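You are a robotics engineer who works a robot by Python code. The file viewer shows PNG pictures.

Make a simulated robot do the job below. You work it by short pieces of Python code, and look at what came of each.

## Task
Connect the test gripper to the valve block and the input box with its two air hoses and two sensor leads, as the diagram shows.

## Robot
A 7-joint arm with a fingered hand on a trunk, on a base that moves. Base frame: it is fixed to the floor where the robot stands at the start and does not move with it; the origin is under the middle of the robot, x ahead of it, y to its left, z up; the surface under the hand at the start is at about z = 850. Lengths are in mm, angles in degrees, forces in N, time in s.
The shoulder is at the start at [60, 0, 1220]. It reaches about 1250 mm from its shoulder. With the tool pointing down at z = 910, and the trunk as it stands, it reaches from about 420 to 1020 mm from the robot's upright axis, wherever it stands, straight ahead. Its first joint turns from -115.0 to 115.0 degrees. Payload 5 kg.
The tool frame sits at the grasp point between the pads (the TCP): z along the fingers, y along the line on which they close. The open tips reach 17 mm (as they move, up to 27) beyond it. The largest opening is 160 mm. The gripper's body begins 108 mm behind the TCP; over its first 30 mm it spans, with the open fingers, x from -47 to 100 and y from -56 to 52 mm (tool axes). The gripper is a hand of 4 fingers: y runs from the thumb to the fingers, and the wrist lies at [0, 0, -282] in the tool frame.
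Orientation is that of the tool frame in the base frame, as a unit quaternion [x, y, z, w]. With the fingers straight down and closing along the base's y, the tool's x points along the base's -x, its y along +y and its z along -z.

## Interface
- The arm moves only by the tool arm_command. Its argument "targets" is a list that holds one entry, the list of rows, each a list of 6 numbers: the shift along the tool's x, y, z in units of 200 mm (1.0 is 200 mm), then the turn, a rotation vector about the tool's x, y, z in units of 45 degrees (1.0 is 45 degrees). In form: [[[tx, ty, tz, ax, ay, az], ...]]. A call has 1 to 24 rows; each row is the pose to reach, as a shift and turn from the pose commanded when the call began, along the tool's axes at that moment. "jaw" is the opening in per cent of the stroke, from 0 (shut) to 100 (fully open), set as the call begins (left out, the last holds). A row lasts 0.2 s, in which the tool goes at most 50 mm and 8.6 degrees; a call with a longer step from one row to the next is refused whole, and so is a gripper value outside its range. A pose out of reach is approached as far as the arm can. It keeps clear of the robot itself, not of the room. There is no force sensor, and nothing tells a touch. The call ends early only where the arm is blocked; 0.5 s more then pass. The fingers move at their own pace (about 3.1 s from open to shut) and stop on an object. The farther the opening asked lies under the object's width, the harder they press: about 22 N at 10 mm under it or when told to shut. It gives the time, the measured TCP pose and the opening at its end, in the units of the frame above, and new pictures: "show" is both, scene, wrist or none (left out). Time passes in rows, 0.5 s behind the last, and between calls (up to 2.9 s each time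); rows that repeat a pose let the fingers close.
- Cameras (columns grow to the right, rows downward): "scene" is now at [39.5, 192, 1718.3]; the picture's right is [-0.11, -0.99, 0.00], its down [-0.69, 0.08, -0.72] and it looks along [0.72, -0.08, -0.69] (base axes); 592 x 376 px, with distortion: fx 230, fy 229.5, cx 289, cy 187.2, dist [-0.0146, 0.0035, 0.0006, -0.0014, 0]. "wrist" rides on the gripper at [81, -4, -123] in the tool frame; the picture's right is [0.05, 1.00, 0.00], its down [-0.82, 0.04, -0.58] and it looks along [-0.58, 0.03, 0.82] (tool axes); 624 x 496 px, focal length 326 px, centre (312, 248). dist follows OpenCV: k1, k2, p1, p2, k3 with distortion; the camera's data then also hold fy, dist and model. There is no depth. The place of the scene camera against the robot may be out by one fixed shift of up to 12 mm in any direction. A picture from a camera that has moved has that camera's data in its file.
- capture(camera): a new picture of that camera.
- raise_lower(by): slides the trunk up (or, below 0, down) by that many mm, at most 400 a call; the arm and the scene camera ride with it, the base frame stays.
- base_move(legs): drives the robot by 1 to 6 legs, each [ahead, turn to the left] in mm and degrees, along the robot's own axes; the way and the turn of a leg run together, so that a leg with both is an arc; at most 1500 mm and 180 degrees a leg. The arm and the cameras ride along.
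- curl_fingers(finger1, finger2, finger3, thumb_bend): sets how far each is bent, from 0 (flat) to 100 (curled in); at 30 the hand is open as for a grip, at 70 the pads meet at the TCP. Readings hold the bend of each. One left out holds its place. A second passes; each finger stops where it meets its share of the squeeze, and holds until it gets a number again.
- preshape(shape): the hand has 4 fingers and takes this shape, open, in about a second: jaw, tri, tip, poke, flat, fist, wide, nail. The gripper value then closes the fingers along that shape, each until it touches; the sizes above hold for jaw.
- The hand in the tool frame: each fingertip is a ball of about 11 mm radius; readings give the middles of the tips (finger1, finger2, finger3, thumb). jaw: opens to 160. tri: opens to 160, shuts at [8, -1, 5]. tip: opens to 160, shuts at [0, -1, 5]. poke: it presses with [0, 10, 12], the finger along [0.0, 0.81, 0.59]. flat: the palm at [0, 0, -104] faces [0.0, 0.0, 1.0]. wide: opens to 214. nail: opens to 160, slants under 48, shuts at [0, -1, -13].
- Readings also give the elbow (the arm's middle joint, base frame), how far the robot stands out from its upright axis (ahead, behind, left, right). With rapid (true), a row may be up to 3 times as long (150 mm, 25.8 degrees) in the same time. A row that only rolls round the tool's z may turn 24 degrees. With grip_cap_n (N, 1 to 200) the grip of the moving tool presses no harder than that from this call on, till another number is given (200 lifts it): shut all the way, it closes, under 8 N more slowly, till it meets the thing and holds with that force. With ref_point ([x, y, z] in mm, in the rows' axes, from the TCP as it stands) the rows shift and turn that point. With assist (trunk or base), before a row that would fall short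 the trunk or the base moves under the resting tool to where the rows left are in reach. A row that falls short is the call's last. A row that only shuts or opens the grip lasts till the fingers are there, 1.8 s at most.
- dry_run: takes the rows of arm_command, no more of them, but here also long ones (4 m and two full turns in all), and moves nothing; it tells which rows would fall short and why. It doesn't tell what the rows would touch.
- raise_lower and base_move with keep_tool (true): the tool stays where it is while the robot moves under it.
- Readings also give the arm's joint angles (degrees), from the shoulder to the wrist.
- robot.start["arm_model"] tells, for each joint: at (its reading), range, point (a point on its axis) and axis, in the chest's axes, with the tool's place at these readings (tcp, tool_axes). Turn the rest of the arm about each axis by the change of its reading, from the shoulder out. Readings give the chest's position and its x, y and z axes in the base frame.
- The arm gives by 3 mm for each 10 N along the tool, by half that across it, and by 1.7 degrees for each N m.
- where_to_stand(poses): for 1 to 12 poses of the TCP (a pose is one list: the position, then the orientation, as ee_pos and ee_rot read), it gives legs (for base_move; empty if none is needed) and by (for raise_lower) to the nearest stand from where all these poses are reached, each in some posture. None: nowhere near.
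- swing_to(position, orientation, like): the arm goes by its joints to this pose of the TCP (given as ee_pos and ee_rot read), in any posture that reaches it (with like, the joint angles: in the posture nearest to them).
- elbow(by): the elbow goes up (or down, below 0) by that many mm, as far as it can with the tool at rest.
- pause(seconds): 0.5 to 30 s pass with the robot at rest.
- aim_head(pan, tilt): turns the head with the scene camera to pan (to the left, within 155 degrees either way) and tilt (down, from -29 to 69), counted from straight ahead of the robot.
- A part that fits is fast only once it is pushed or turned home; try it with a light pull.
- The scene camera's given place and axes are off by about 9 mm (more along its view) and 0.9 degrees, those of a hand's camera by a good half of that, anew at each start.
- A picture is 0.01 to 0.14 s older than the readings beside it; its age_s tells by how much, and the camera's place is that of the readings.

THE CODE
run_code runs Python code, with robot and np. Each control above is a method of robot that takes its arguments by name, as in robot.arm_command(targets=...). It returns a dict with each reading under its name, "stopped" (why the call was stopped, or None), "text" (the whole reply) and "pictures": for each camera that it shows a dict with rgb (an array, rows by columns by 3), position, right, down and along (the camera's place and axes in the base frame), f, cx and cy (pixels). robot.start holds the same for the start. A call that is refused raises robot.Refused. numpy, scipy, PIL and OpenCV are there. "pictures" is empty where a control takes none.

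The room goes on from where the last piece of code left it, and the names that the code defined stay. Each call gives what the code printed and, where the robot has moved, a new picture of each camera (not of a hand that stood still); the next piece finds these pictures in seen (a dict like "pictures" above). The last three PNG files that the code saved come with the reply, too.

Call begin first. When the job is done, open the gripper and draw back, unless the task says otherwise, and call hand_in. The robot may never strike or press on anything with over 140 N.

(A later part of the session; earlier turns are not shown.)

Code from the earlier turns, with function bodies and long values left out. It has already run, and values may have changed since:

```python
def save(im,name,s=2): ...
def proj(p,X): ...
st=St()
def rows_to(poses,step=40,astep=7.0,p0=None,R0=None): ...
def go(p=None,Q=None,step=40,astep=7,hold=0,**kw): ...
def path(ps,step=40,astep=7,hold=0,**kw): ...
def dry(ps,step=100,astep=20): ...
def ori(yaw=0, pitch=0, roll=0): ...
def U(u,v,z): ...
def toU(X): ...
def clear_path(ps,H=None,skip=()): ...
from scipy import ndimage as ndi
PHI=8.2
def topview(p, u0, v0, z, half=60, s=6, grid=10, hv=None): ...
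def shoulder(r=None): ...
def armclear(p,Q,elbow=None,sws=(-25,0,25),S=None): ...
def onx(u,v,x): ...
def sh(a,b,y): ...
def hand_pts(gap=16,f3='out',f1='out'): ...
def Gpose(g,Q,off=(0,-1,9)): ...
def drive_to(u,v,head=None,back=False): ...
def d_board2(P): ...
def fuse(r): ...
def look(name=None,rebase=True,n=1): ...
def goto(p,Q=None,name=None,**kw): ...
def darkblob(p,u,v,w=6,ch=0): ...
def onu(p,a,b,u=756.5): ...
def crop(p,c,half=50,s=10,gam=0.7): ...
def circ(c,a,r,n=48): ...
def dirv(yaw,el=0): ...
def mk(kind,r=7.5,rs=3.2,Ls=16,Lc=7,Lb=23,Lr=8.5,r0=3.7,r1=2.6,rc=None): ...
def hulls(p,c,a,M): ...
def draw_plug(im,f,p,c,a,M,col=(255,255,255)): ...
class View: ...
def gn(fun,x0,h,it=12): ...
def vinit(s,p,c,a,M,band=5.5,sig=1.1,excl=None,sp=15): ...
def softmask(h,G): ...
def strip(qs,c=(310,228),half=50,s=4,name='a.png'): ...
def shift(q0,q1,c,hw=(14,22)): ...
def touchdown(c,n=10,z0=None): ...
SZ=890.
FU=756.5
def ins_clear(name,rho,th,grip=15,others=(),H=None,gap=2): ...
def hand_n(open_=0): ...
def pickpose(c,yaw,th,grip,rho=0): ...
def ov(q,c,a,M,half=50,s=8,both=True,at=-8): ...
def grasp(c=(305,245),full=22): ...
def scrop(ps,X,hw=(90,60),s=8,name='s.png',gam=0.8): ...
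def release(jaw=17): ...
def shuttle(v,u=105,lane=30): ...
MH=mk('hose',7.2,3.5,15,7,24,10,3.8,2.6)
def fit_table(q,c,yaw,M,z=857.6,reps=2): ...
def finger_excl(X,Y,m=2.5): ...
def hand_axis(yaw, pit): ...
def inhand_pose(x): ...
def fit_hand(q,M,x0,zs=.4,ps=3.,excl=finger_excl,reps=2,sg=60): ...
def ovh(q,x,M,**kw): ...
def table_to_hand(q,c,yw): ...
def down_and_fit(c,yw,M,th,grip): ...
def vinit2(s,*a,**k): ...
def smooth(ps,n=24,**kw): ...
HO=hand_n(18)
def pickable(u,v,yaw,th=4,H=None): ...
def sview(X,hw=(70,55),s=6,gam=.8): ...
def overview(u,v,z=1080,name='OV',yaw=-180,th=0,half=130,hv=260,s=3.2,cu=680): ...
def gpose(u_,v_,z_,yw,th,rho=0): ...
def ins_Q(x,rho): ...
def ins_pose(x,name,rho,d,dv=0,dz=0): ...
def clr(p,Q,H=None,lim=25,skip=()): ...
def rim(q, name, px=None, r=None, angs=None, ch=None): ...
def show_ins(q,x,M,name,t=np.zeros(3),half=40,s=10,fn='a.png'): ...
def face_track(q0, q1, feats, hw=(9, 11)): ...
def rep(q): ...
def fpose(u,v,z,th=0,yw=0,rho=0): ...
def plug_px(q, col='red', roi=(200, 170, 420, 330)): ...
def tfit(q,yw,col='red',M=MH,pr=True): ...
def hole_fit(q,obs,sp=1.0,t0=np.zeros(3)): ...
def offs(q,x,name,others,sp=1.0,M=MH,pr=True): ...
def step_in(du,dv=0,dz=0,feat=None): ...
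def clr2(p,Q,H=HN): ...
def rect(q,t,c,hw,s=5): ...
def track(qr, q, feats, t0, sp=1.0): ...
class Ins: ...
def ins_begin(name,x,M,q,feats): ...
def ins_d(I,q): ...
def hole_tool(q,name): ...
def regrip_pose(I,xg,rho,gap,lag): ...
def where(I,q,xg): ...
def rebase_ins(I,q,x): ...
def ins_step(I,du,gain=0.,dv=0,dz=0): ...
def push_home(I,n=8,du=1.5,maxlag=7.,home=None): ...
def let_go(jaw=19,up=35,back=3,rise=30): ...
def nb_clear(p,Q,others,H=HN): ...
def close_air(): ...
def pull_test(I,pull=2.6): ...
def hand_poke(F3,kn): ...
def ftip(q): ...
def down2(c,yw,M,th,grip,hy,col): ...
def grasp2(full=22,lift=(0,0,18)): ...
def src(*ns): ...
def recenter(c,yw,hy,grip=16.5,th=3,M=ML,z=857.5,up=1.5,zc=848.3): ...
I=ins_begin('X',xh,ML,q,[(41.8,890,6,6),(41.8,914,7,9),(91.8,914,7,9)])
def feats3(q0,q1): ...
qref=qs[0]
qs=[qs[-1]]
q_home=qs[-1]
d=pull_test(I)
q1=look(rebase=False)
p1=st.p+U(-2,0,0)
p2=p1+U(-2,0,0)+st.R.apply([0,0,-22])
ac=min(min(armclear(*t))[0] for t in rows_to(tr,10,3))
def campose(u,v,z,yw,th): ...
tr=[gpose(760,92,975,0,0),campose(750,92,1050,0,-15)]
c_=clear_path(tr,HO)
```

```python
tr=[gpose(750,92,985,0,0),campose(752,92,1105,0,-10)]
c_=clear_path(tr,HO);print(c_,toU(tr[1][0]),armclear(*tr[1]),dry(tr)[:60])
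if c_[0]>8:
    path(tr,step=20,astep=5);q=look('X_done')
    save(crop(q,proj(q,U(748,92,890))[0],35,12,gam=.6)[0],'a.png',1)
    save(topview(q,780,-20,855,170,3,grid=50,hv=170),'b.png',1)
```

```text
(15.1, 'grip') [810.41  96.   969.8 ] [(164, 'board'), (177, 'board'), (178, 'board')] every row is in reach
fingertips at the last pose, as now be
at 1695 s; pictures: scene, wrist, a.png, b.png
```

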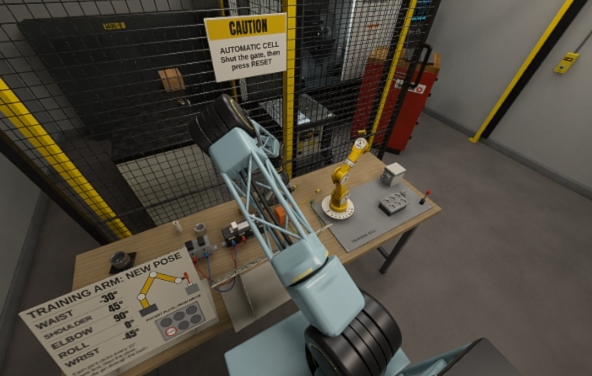

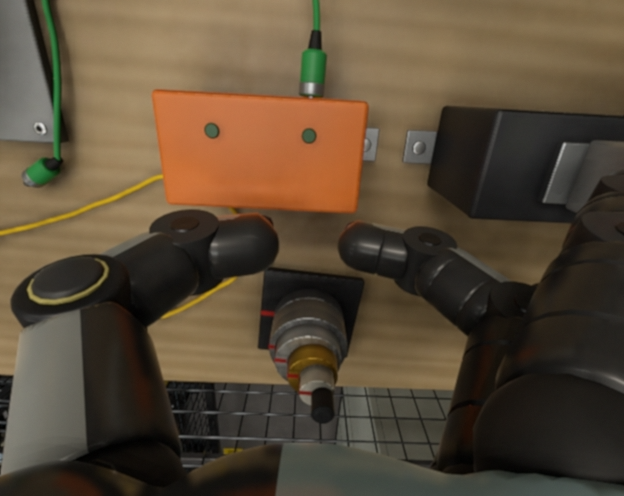

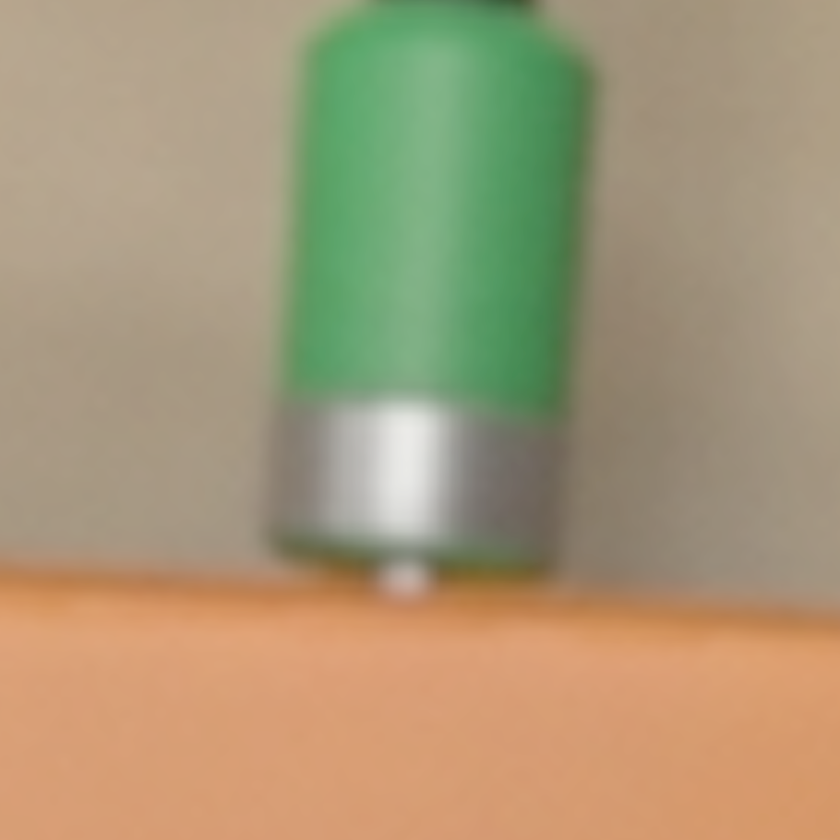

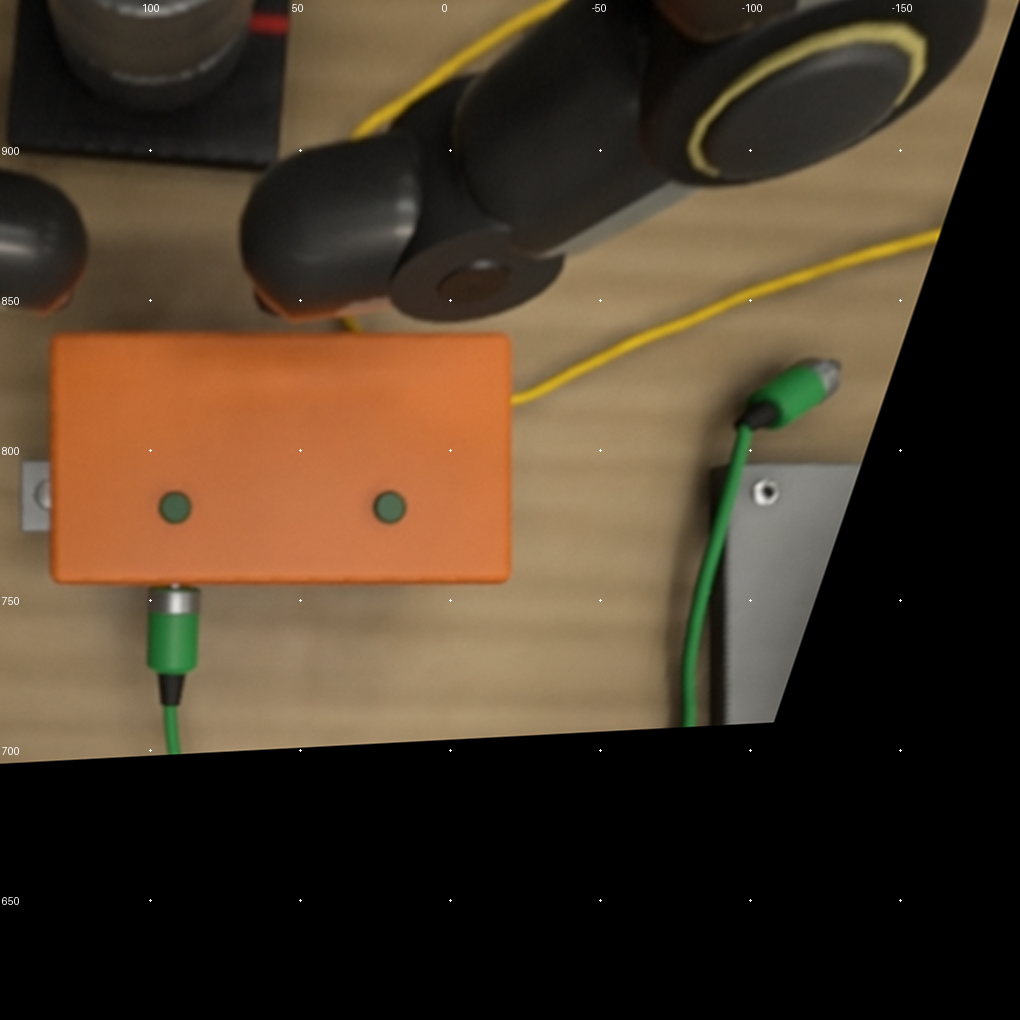

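```python
qX=q
a=crop(q,proj(q,U(752,41.8,890))[0],35,8,gam=.6)[0]
tr=[campose(752,92,1150,0,-10),campose(752,316,1150,0,-10),campose(752,316,1135,0,-10)]
c_=clear_path(tr,HO);print(c_,armclear(*tr[1]),dry(tr)[:60])
if c_[0]>8:
    path(tr,step=30,astep=5);q=look('SH_done')
    b=crop(q,proj(q,U(748,316,890))[0],35,8,gam=.5)[0];c2=crop(q,proj(q,U(748,366,890))[0],35,8,gam=.5)[0];e=crop(q,proj(q,U(748,250,890))[0],35,8,gam=.5)[0]
    save(np.vstack([np.hstack([a,e]),np.hstack([b,c2])]),'a.png',1)
```

```text
(28.4, 'grip') [(182, 'board'), (188, 'board'), (180, 'board')] every row is in reach
fingertips at the last pose, as now be
at 1698 s; pictures: scene, wrist, a.png
```

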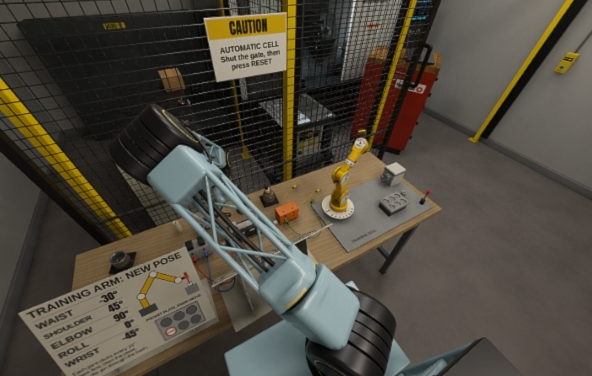

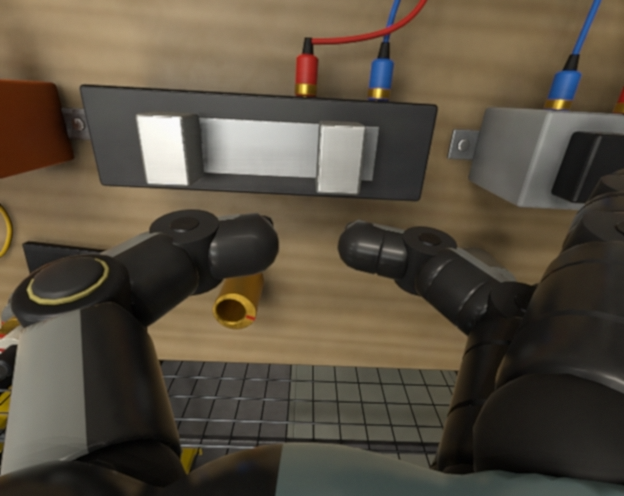

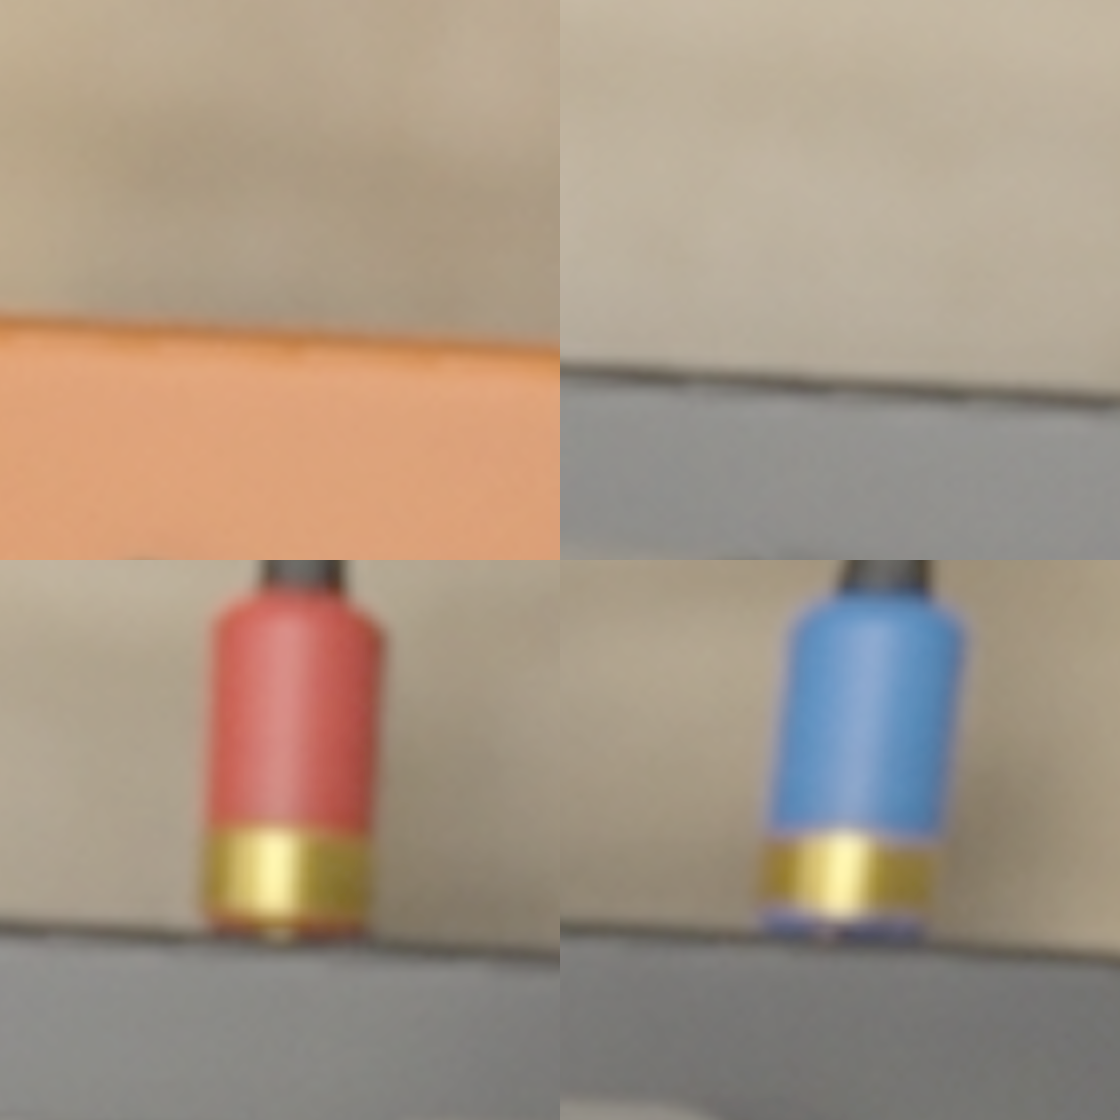

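```python
def gapview(q,v,s=24):
    return topview(q,748,v,895,14,s,grid=0,hv=14)
def gapmeas(q,v):
    uu=np.arange(738,764,.05)
    def prof(vv,z):
        out=0
        for v_ in vv:
            m=proj(q,np.array([U(u_,v_,z) for u_ in uu]));out=out+np.stack([ndi.map_coordinates(q['rgb'][...,k].astype(float),[m[:,1],m[:,0]],order=3) for k in range(3)],1)
        return out/len(vv)
    def edge(P,lo,hi):
        g=np.linalg.norm(ndi.gaussian_filter1d(P,4,axis=0,order=1),axis=1);g=g*((uu>lo)&(uu<hi));k=g.argmax();w=np.clip(g-.5*g[k],0,None);lab,n=ndi.label(w>0);w=w*(lab==lab[k]);return (w*uu).sum()/w.sum()
    e=np.mean([edge(prof(v+s_*np.arange(11,18,1.),890),752,762) for s_ in(-1,1)])
    c=edge(prof(v+np.arange(-2,2.1,1.),897.2),e-12,e-6.5)
    return round(e,2),round(c,2),round(e-c,2),toU(q['position']).round(1)
qS=q
tr=[campose(752,92,1140,0,-10),campose(752,92,1135,0,-10)];c_=clear_path(tr,HO);print(c_)
if c_[0]>8:
    path(tr,step=30);q=look('X_done2')
print(gapmeas(qS,316.6),gapmeas(qS,366.5),gapmeas(qX,91.8),gapmeas(q,91.8))
save((255*(np.hstack([gapview(qS,316.6),gapview(q,91.8),gapview(qX,91.8)])/255.)**.6).astype(np.uint8),'a.png',1)
```

```text
(37.6, 'grip')
(np.float64(755.87), np.float64(747.63), np.float64(8.24), array([ 755.9,  320.3, 1137.3])) (np.float64(755.01), np.float64(747.48), np.float64(7.53), array([ 755.9,  320.3, 1137.3])) (np.float64(755.83), np.float64(747.12), np.float64(8.71), array([ 755. ,   91.5, 1108.9])) (np.float64(757.09), np.float64(747.39), np.float64(9.7), array([ 751.5,   92.7, 1139. ]))
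at 1701 s; pictures: scene, wrist
```

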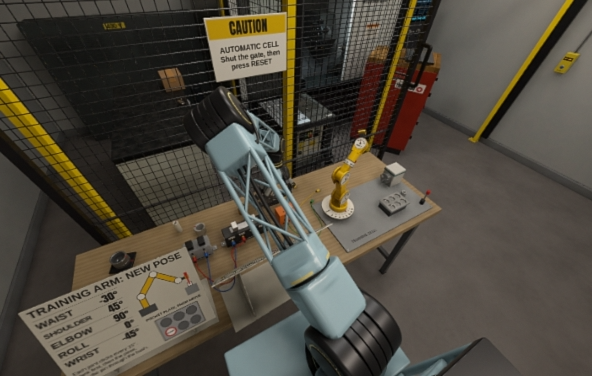

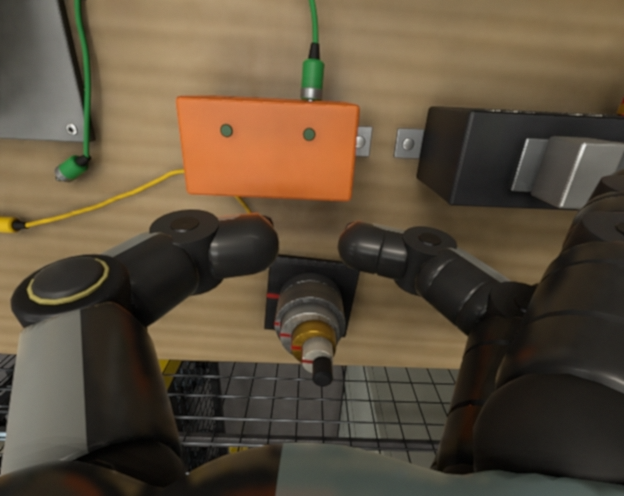

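```python
im=np.hstack([gapview(qS,316.6),gapview(q,91.8),gapview(qX,91.8)]);print(im.shape,MH)
save((255*(im/255.)**.6).astype(np.uint8),'g.png',1)
```

```text
(672, 2016, 3) {'tip': 16, 'r': 7.2, 'Lb': 24, 'segs': [([(0, 3.95), (14.8, 3.95), (15.6, 3.6), (16, 2.9)], 0), ([(-7, 7.2), (-0.5, 7.2), (0, 6.7)], 1), ([(-24, 5.6), (-23.5, 6.6000000000000005), (-22.4, 7.2), (-7, 7.2)], 2), ([(-34, 2.6), (-24, 3.8)], 3), ([(-41, 2), (-34, 2)], 4)]}
at 1701 s; pictures: none, as the robot has not moved
```

```python
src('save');import os;print(os.getcwd(),[(f,os.path.getsize(f)) for f in os.listdir('.') if f.endswith('.png')])
save((255*(im[:,::1]/255.)**.6).astype(np.uint8),'h.png',.9)
```

```text
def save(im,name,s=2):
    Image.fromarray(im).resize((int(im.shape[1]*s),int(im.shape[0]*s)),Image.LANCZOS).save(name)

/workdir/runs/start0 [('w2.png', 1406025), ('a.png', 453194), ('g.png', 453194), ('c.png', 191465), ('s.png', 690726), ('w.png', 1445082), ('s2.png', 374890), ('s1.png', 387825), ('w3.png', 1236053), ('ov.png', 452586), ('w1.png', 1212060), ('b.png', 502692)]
at 1701 s; pictures: h.png
```

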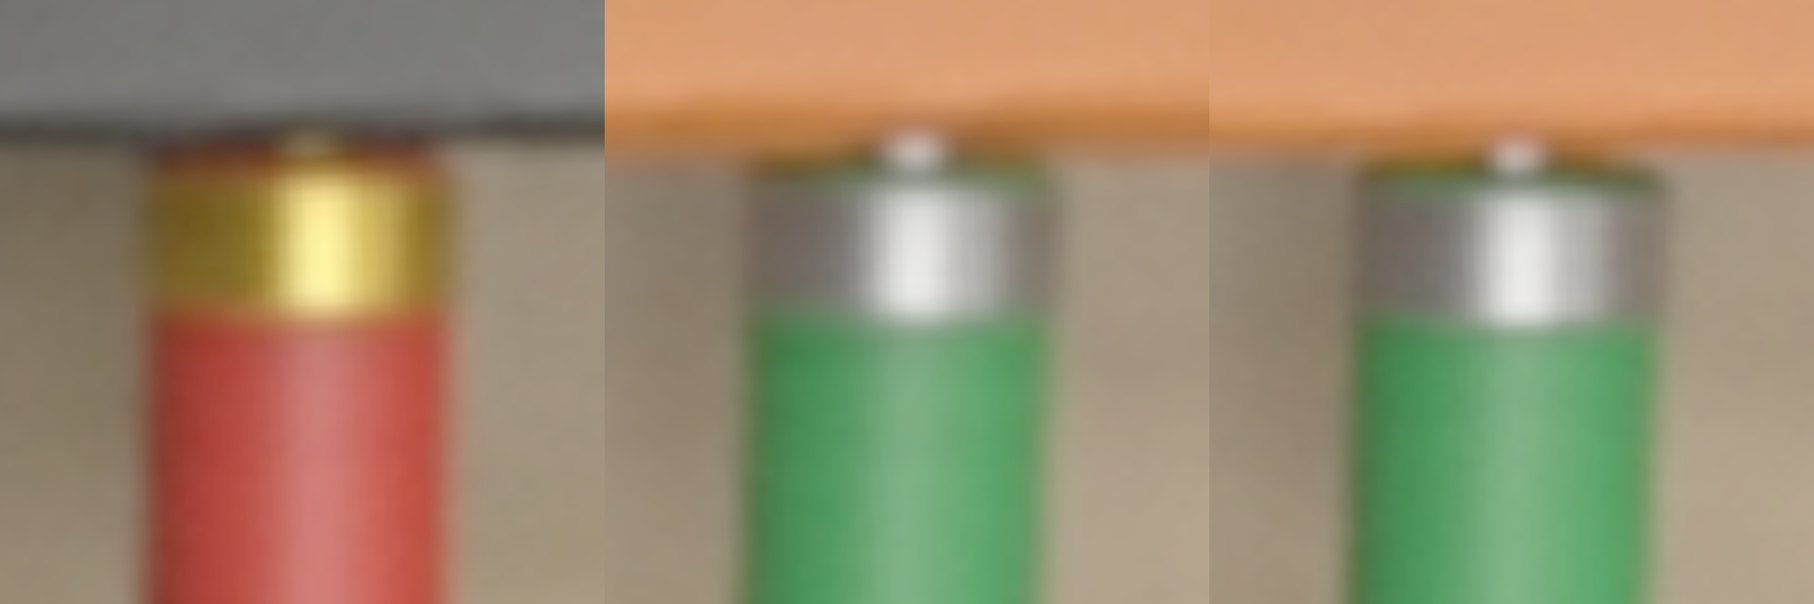

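```python
xg=np.array([16.5,-.7,-10.0,0,3.]);lag=np.array([-2.4,.9,-1.9])
p,Q=regrip_pose(I,xg,21,2.0,lag)
pu=p+Q.apply([0,0,-24])
tr=[gpose(740,92,975,0,0),(pu+U(-2,5,22),Q),(pu,Q)]
c_=clear_path(tr,HO);ac=min(min(armclear(*t))[0] for t in rows_to(tr,10,3));print(c_,ac,clr2(p,Q,HO))
if c_[0]>2 and ac>10:
    path(tr,step=15,astep=4);q=look(rebase=False);q['t']=I.qr['t'];g=where(I,q,xg)
    go(st.p+Q.apply([0,g[1]-xg[1],16]),step=5);q=look(rebase=False);g=where(I,q,xg)
    save(crop(q,(308,250),50,8,gam=.6)[0],'a.png',1)
```

```text
(6.8, 'box') 39 {'pinch': np.float64(5.4), 'rest': np.float64(4.9), 'at': [-30.0, 126.0, -16.0], 'table': np.float64(19.9), 'board': np.float64(53.7)}
hole [-17.36  -1.03  16.04] axis [-1.    0.    0.05] socket axis at the pinch y,z [-1.07 15.21] dist 17.37944304014226
hole [-16.3   -0.45   0.06] axis [-1.    0.    0.05] socket axis at the pinch y,z [-0.5  -0.74] dist 16.323133617326306
at 1706 s; pictures: scene, wrist, a.png
```

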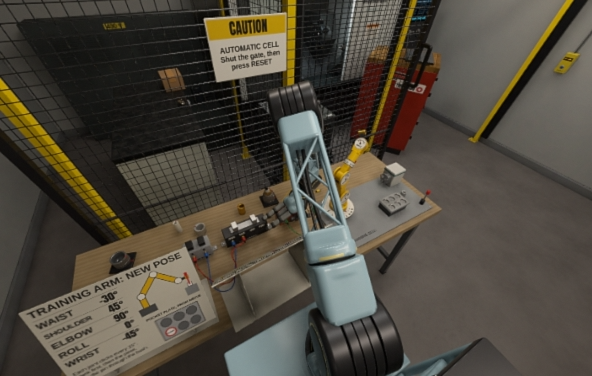

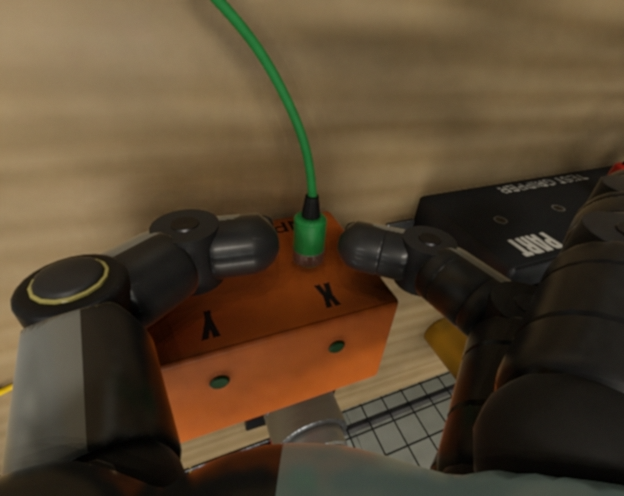

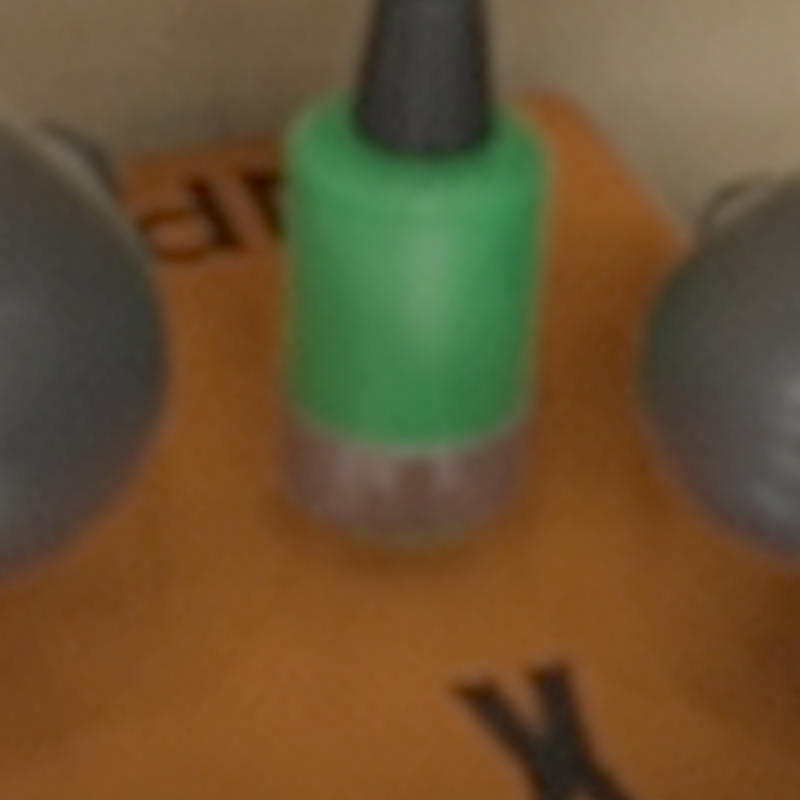

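```python
go(st.p+Q.apply([0,0,8.5])+U(-3,0,0),step=4);q=look(rebase=False);g=where(I,q,xg)
hT,aT=hole_tool(q,'X');dist=hT[0]/aT[0]
if abs(g[2]+9.6)>.7 or abs(dist-18.8)>.8:
    go(st.p+Q.apply([0,g[1]+.7,g[2]+9.6])+U(dist-18.8,0,0));q=look(rebase=False);g=where(I,q,xg);hT,aT=hole_tool(q,'X');dist=hT[0]/aT[0]
q0=q;close_air();q=look(rebase=False);g=where(I,q,xg);hT,aT=hole_tool(q,'X');dist=hT[0]/aT[0]
rebase_ins(I,q,[dist-2.,g[1],g[2],0,3]);qs=[ins_step(I,0)];I.lag0=I.lag[0]
for i in range(6):
    qs.append(ins_step(I,1.4))
    if abs(I.slip[1])>3 or I.lag0-I.lag[0]>7: break
strip([q0,qs[0],qs[-1]],c=(308,250),half=45,s=6)
```

```text
hole [-19.93  -0.51  -7.99] axis [-1.   -0.    0.05] socket axis at the pinch y,z [-0.5  -8.93] dist 19.955953903464252
hole [-18.52  -0.59  -8.82] axis [-1.    0.    0.05] socket axis at the pinch y,z [-0.61 -9.71] dist 18.541562993000927
9.2 [[30.3, 101.2, 2.0], [0.2, 13.7, -12.2], [-29.5, 119.3, -9.9], [-0.4, -19.5, -13.9]]
7.2 [[30.5, 94.2, 4.2], [0.3, 12.7, -12.1], [-29.5, 119.3, -9.9], [0.2, -17.8, -14.1]]
[6.0, 74.0, 0.0, 58.0]
hole [-18.54  -0.84  -8.53] axis [-1.    0.    0.05] socket axis at the pinch y,z [-0.85 -9.44] dist 18.56504129147542
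cmd [17.74  0.27 -0.17] hole-tip [-6.99 -0.02  0.09] lag [-0.75  0.62 -0.16] boot [ 0.02 -0.  ] [0.98, 0.99] rot [-0.2  0.2  0. ]
cmd [19.14  0.27 -0.17] hole-tip [-7.16 -0.17  0.03] lag [-1.98  0.75 -0.11] boot [ 0.05 -0.34] [0.98, 0.99] rot [-0.2  0.2  0. ]
cmd [20.54  0.27 -0.17] hole-tip [-7.29 -0.12  0.57] lag [-3.26  0.7  -0.65] boot [ 0.04 -0.74] [0.98, 0.99] rot [-0.2  0.2 -0. ]
cmd [21.94  0.27 -0.17] hole-tip [-7.53 -0.22  0.38] lag [-4.41  0.81 -0.45] boot [ 0.14 -1.1 ] [0.97, 0.99] rot [-0.2  0.2  0. ]
cmd [23.34  0.27 -0.17] hole-tip [-7.81 -0.22  0.2 ] lag [-5.53  0.82 -0.27] boot [ 0.25 -1.29] [0.98, 0.99] rot [-0.3  0.2  0. ]
cmd [24.74  0.27 -0.17] hole-tip [-8.18 -0.28 -0.14] lag [-6.56  0.91  0.08] boot [ 0.43 -1.81] [0.98, 0.99] rot [-0.3  0.2  0.1]
cmd [26.14  0.27 -0.17] hole-tip [-8.86 -0.25 -0.22] lag [-7.27  0.92  0.16] boot [ 0.91 -3.06] [0.97, 0.99] rot [-0.3  0.1  0.2]
at 1727 s; pictures: scene, wrist, a.png
```

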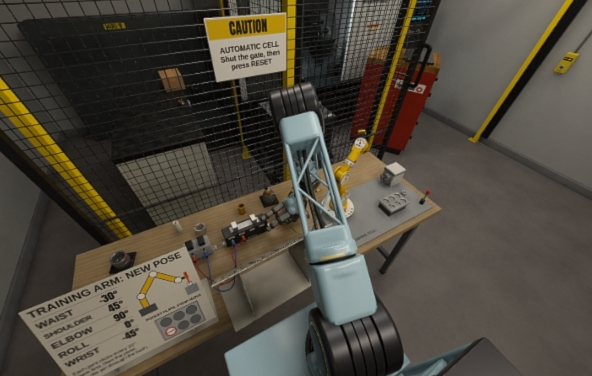

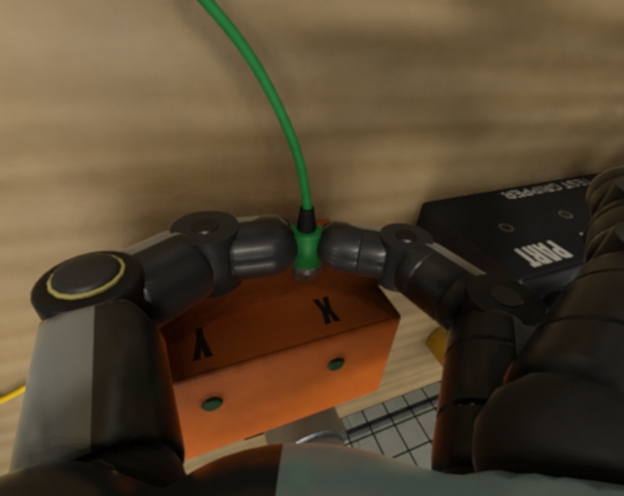

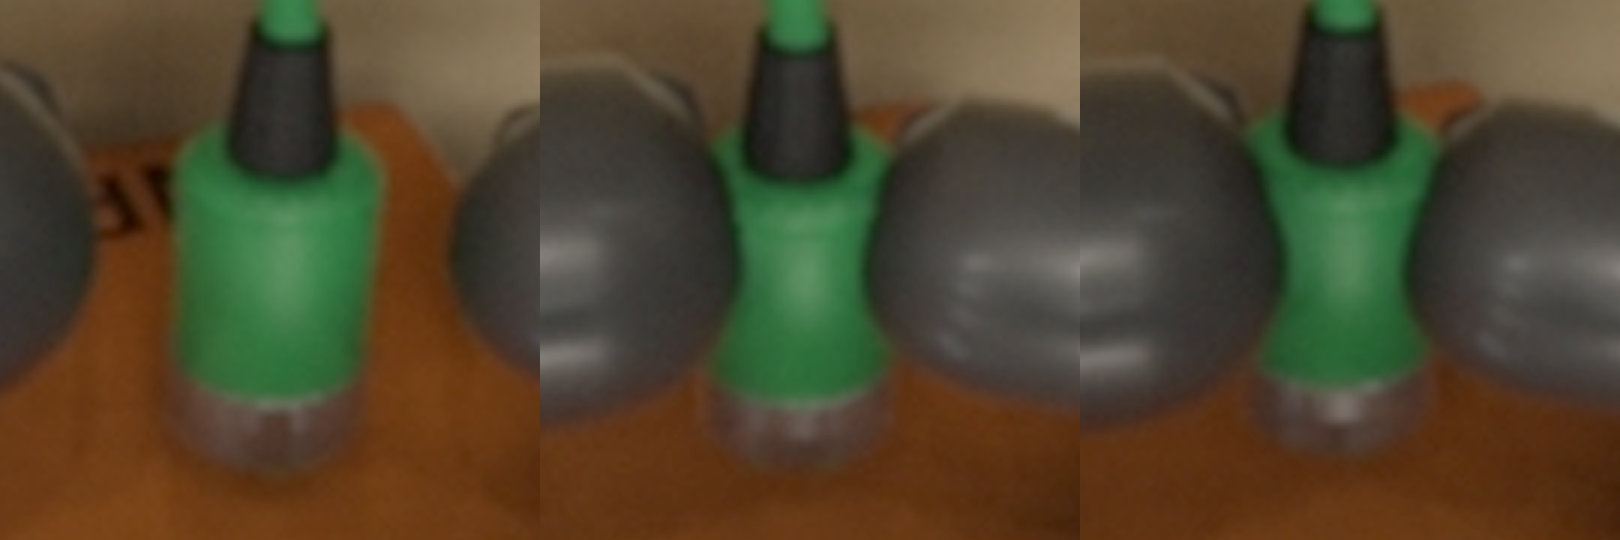

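```python
d=pull_test(I,pull=3.0)
r=release(15);q1=look(rebase=False)
p1=st.p+U(-2,0,0);p2=p1+U(-1,0,0)+st.R.apply([0,0,-22])
tr=[(p1,st.R),(p2,st.R),gpose(735,92,950,0,0,10),gpose(750,92,985,0,0),campose(752,92,1105,0,-10)]
c_=clear_path(tr,HO);ac=min(min(armclear(*t))[0] for t in rows_to(tr,10,3));print(c_,ac)
if c_[0]>1 and ac>10:
    path(tr[:2],step=8,astep=3);path(tr[2:],step=20,astep=5);q=look('X_done3');print(gapmeas(q,91.8))
    save((255*(np.hstack([gapview(qX,91.8),gapview(q,91.8)])/255.)**.6).astype(np.uint8),'a.png',1)
```

```text
cmd [23.64  0.27 -0.17] hole-tip [-8.69 -0.29 -0.13] lag [-4.94  0.96  0.07] boot [ 1.12 -2.61] [0.97, 0.99] rot [-0.3  0.2  0.2]
cmd [21.14  0.27 -0.17] hole-tip [-8.35 -0.28 -0.51] lag [-2.78  0.92  0.43] boot [ 0.9  -2.36] [0.98, 0.99] rot [-0.2  0.1  0.1]
cmd [18.64  0.27 -0.17] hole-tip [-8.09 -0.33 -0.29] lag [-0.54  0.93  0.2 ] boot [ 0.91 -1.81] [0.98, 0.99] rot [-0.1  0.1  0.1]
cmd [16.14  0.27 -0.17] hole-tip [-7.6  -0.42 -0.13] lag [1.45 1.   0.06] boot [ 0.73 -1.36] [0.97, 0.99] rot [-0.2  0.2 -0. ]
cmd [15.35  0.27 -0.17] hole-tip [-7.35 -0.61  0.05] lag [ 2.    1.2  -0.13] boot [ 0.68 -1.14] [0.97, 0.99] rot [-0.2  0.2  0. ]
cmd [18.11  0.27 -0.17] hole-tip [-7.7  -0.55  0.19] lag [-0.39  1.19 -0.29] boot [ 0.82 -1.83] [0.97, 0.99] rot [-0.2  0.1  0.1]
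(3.7, 'grip') 38
(np.float64(756.34), np.float64(746.88), np.float64(9.46), array([ 753. ,   94.2, 1109. ]))
at 1740 s; pictures: scene, wrist, a.png
```

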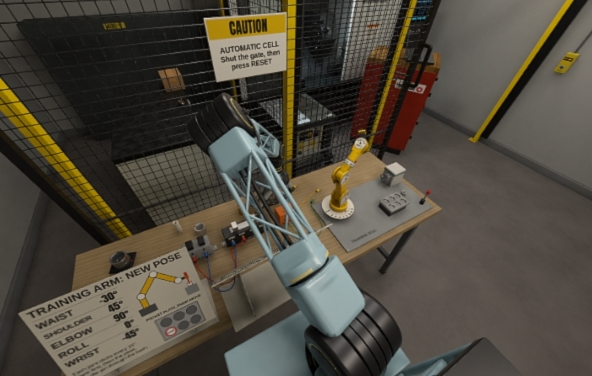

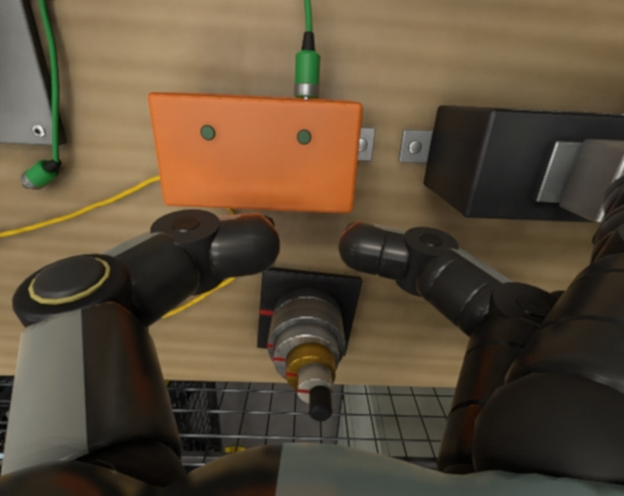

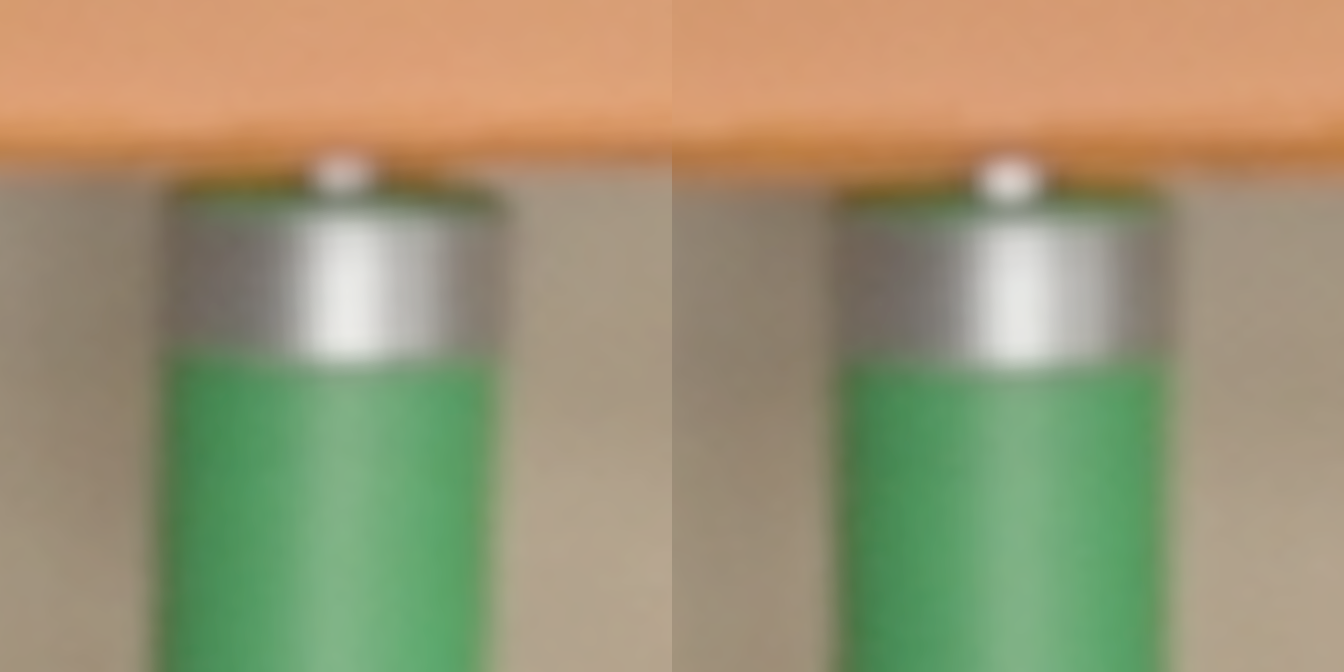

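```python
xg=np.array([32.,-.7,-10.0,0,3.]);lag=np.array([-1.,.7,-.3])
p,Q=regrip_pose(I,xg,21,2.0,lag)
pu=p+Q.apply([0,0,-24])
tr=[gpose(740,92,975,0,0),(pu+U(0,5,22),Q),(pu,Q)]
c_=clear_path(tr,HO);ac=min(min(armclear(*t))[0] for t in rows_to(tr,10,3));print(c_,ac,clr2(p,Q,HO))
if c_[0]>2 and ac>10:
    path(tr,step=15,astep=4);q=look(rebase=False);g=where(I,q,xg)
    go(st.p+Q.apply([0,g[1]-xg[1],16]),step=5);q=look(rebase=False);g=where(I,q,xg);hT,aT=hole_tool(q,'X');dist=hT[0]/aT[0]
    go(st.p+Q.apply([0,g[1]+.9,g[2]+10])+U(dist-34.5,0,0),step=4);q0=look(rebase=False);g=where(I,q0,xg)
    r=go(jaw=0,grip_cap_n=4,hold=12);print(r['width'],r['fingertips']);q=look(rebase=False);g=where(I,q,xg)
    strip([q0,q],c=(308,265),half=50,s=7)
```

```text
(12.5, 'grip') 35 {'pinch': np.float64(22.3), 'rest': np.float64(4.4), 'at': [-30.0, 126.0, -16.0], 'table': np.float64(18.3), 'board': np.float64(38.3)}
hole [-32.08   0.66  14.96] axis [-1.   -0.    0.05] socket axis at the pinch y,z [ 0.73 13.37] dist 32.11782337004226
hole [-32.04  -0.51  -0.35] axis [-1.   -0.    0.05] socket axis at the pinch y,z [-0.49 -1.92] dist 32.07722363697726
hole [-35.16  -0.86  -8.81] axis [-1.   -0.    0.05] socket axis at the pinch y,z [ -0.75 -10.51] dist 35.20159342222754
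0.1 [[29.6, 105.3, -1.3], [-0.6, 8.6, -11.5], [-30.1, 117.4, -8.2], [-0.5, -14.9, -13.3]]
hole [-35.34  -1.63  -7.69] axis [-1.   -0.01  0.05] socket axis at the pinch y,z [-1.15 -9.55] dist 35.392775501091506
at 1751 s; pictures: scene, wrist, a.png
```

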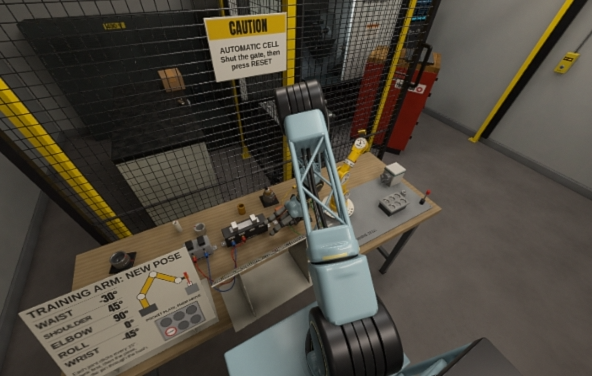

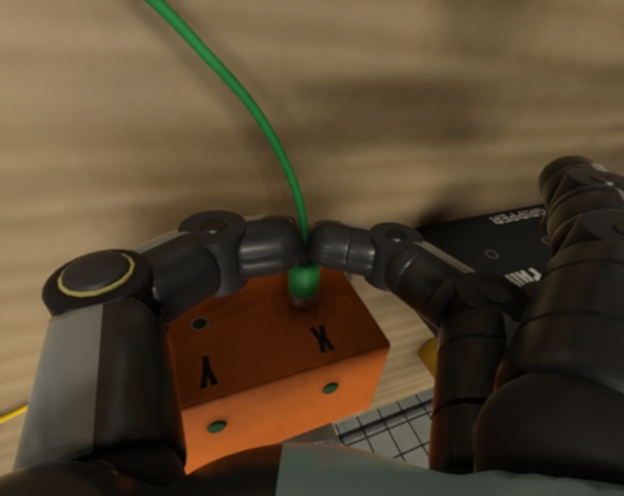

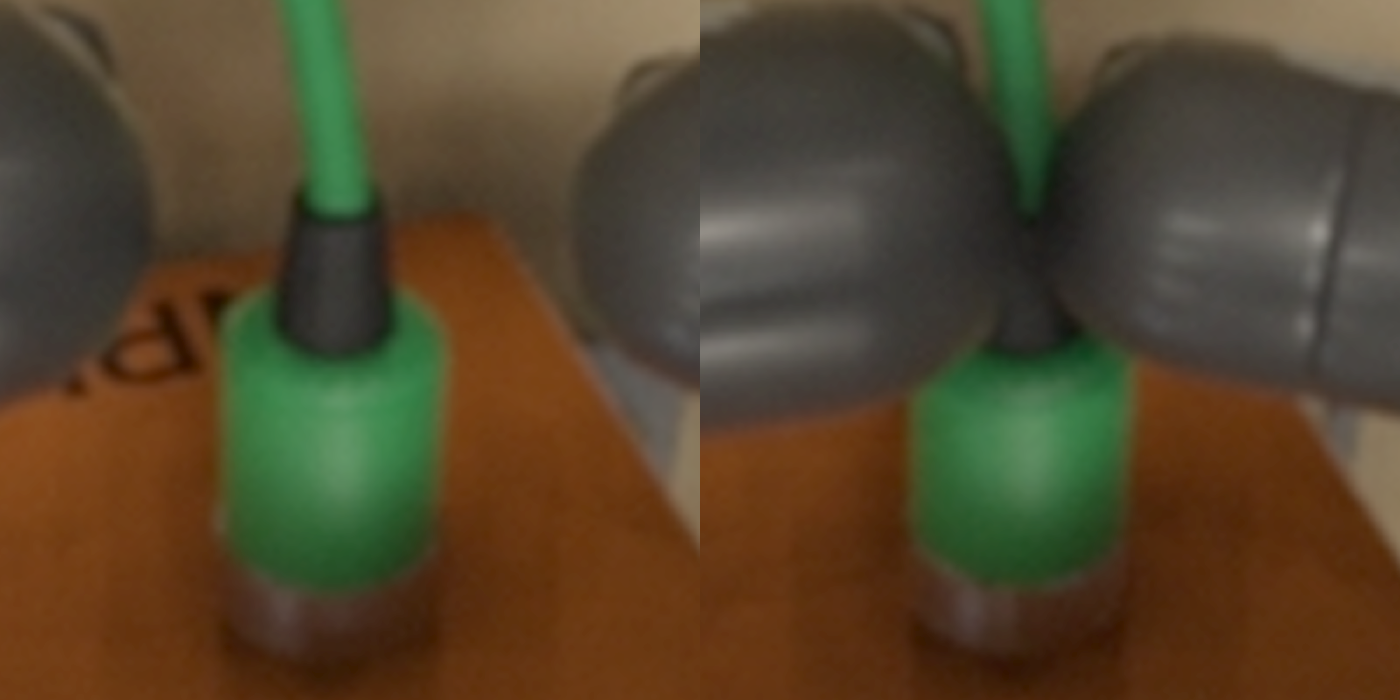

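```python
go(jaw=0,grip_cap_n=22,hold=5);robot.curl_fingers(finger1=0,finger3=0);robot.pause(seconds=2)
q=look(rebase=False);g=where(I,q,xg);hT,aT=hole_tool(q,'X');dist=hT[0]/aT[0]
rebase_ins(I,q,[dist-2.,g[1],g[2],0,3]);I.boot=(304,297);qs=[ins_step(I,0)];I.lag0=I.lag[0]
def plugu(q,v=91.8):
    # place of the collar's rear edge along u, relative to the tracked face
    t=q['t'];uu=np.arange(742,753,.05);up=toU(q['position'])-[FU,v,SZ];up[0]=0;up/=np.linalg.norm(up);sd=np.cross(up,[1,0,0]);P=0
    for s_ in(-2,-1,0,1,2):
        m=proj(q,np.array([U(*(np.array([u_,v,SZ])+t+7.2*up+s_*sd)) for u_ in uu]));c_=[ndi.map_coordinates(q['rgb'][...,k].astype(float),[m[:,1],m[:,0]],order=3) for k in range(3)];P=P+np.stack(c_,1)
    P=P/P.sum(1,keepdims=True);g=np.linalg.norm(ndi.gaussian_filter1d(P,5,axis=0,order=1),axis=1);k=g.argmax();w=np.clip(g-.5*g[k],0,None);lab,n=ndi.label(w>0);w=w*(lab==lab[k]);return round((w*uu).sum()/w.sum(),2)
print(plugu(qs[0]))
for i in range(9):
    qs.append(ins_step(I,1.5));print('   collar',plugu(qs[-1]),qs[-1]['tips'][[1,3],1])
    if I.lag0-I.lag[0]>8 or I.d[0]<-15: break
strip([qs[0],qs[len(qs)//2],qs[-1]],c=(308,265),half=50,s=6)
```

```text
hole [-36.22  -0.65  -8.2 ] axis [-1.   -0.    0.05] socket axis at the pinch y,z [ -0.56 -10.05] dist 36.262338640506556
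cmd [ 0.21  1.96 -0.04] hole-tip [-7.01 -0.12  0.03] lag [-0.85 -1.18 -1.  ] boot [-0.04  0.02] [0.99, 0.99, 0.99] rot [ 0.2  0.1 -0.1]
747.41
cmd [ 1.71  1.96 -0.04] hole-tip [-7.38 -0.65 -0.18] lag [-1.99 -0.57 -0.69] boot [-0.39 -1.13] [0.99, 0.99, 0.99] rot [ 0.2  0.2 -0. ]
   collar 747.18 [  8.3 -13.1]
cmd [ 3.21  1.96 -0.04] hole-tip [-7.86 -0.52  0.3 ] lag [-3.   -0.7  -1.21] boot [-0.16 -1.14] [0.99, 0.99, 0.99] rot [ 0.2  0.1 -0. ]
   collar 747.21 [  9.1 -13.1]
cmd [ 4.71  1.96 -0.04] hole-tip [-9.42 -0.48 -0.32] lag [-2.94 -0.72 -0.59] boot [-0.58 -4.53] [0.99, 0.99, 0.99] rot [0.3 0.1 0. ]
   collar 747.15 [  9.1 -13.1]
cmd [ 6.21  1.96 -0.04] hole-tip [-11.17  -0.03  -0.81] lag [-2.68 -1.22 -0.16] boot [ 0.57 -8.67] [0.96, 0.99, 0.99] rot [ 0.3  0.1 -0.1]
   collar 746.51 [  9.1 -13.1]
cmd [ 7.71  1.96 -0.04] hole-tip [-12.12   0.06  -1.15] lag [-3.23 -1.25  0.2 ] boot [  4.01 -11.45] [0.96, 0.99, 0.99] rot [ 0.3  0.1 -0. ]
   collar 746.46 [  9.1 -13.1]
cmd [ 9.21  1.96 -0.04] hole-tip [-12.35   0.28  -0.87] lag [-4.52 -1.47 -0.01] boot [  3.52 -11.45] [0.95, 0.99, 0.99] rot [0.2 0.1 0. ]
   collar 746.4 [  9.1 -13.1]
cmd [10.71  1.96 -0.04] hole-tip [-12.35   0.25  -0.76] lag [-6.02 -1.39 -0.07] boot [  3.08 -11.35] [0.95, 0.99, 0.99] rot [0.2 0.2 0.1]
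   collar 746.42 [  9.1 -13.1]
cmd [12.21  1.96 -0.04] hole-tip [-12.51   0.31  -0.45] lag [-7.36 -1.4  -0.33] boot [  4. -12.] [0.95, 0.99, 0.99] rot [0.3 0.2 0.2]
   collar 746.18 [  9.1 -13.1]
cmd [13.71  1.96 -0.04] hole-tip [-12.61   0.41  -0.11] lag [-8.77 -1.49 -0.66] boot [  5. -12.] [0.95, 0.99, 0.99] rot [0.3 0.2 0.2]
   collar 746.03 [  9.1 -13.1]
at 1766 s; pictures: scene, wrist, a.png
```

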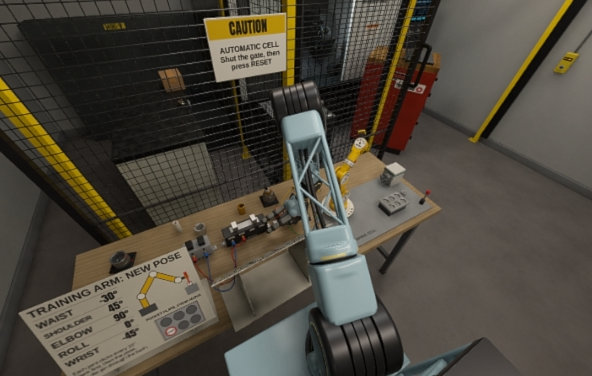

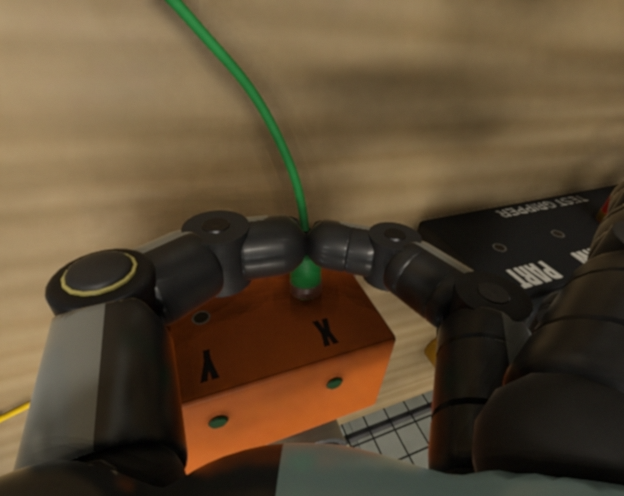

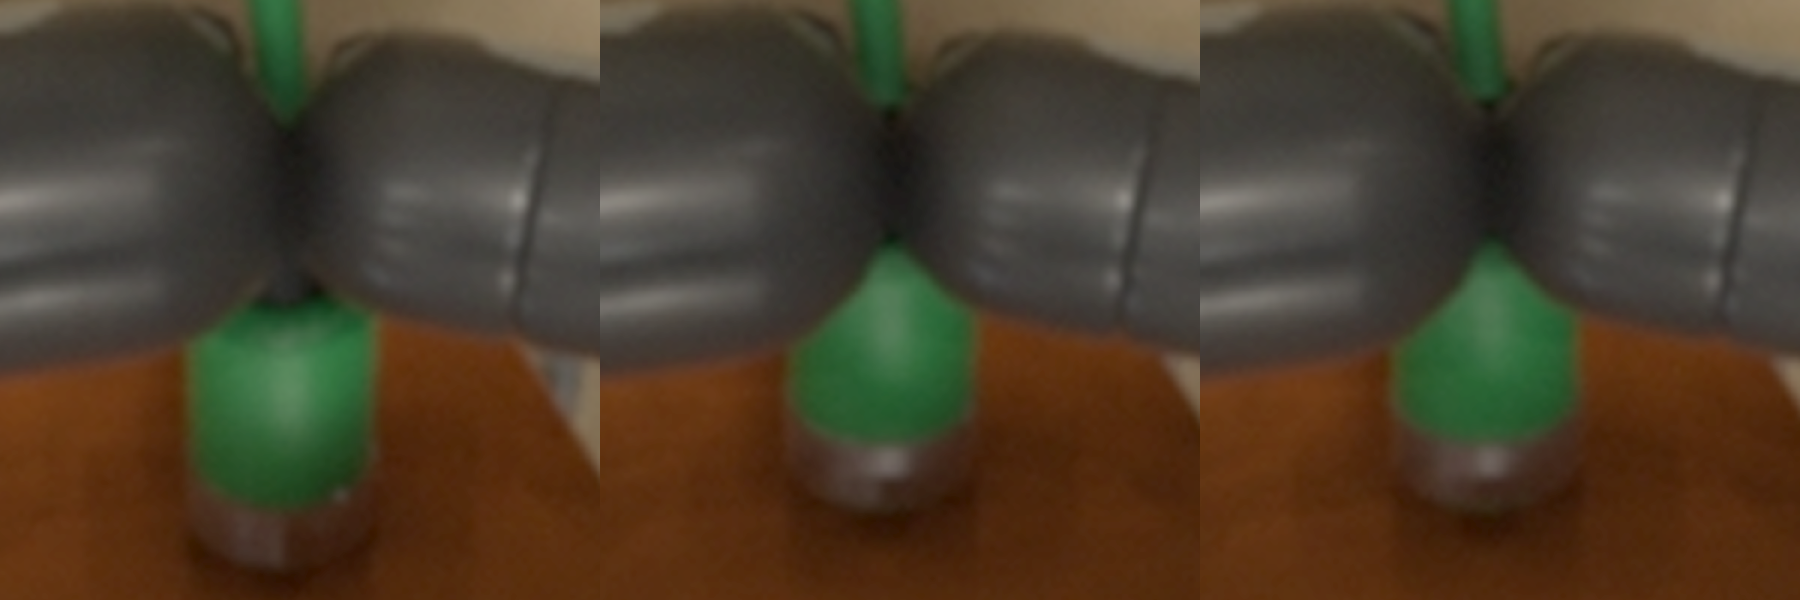

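```python
ins_step(I,-7);ins_step(I,-4);print(plugu(I.q))
r=release(15);q1=look(rebase=False);where(I,q1,xg);print(plugu(q1))
p1=st.p+U(-1,0,0);p2=p1+U(-1,0,0)+st.R.apply([0,0,-22])
tr=[(p1,st.R),(p2,st.R),gpose(730,92,950,0,0,10),gpose(750,92,985,0,0),campose(752,92,1105,0,-10)]
c_=clear_path(tr,HO);ac=min(min(armclear(*t))[0] for t in rows_to(tr,10,3));print(c_,ac)
if c_[0]>1 and ac>10:
    path(tr[:2],step=8,astep=3);path(tr[2:],step=20,astep=5);q=look('X_done4');print(gapmeas(q,91.8))
    save((255*(np.hstack([gapview(qX,91.8),gapview(q,91.8)])/255.)**.6).astype(np.uint8),'a.png',1)
    strip([q0,q1],c=(308,265),half=50,s=7,name='b.png')
```

```text
cmd [ 6.71  1.96 -0.04] hole-tip [-12.2   -0.04  -0.62] lag [-2.15 -1.15 -0.32] boot [  3.83 -11.45] [0.96, 0.99, 0.99] rot [0.3 0.1 0. ]
cmd [ 2.71  1.96 -0.04] hole-tip [-11.64  -0.42  -0.79] lag [ 1.28 -0.75 -0.1 ] boot [  0.5  -10.42] [0.95, 0.99, 0.99] rot [0.4 0.1 0.1]
746.03
hole [-32.1   -2.11  -9.56] axis [-1.   -0.    0.05] socket axis at the pinch y,z [ -2.05 -11.14] dist 32.13925176660139
747.22
(5.3, 'grip') 37
(np.float64(756.08), np.float64(746.88), np.float64(9.19), array([ 756.1,   92.2, 1108.5]))
at 1775 s; pictures: scene, wrist, a.png, b.png
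```

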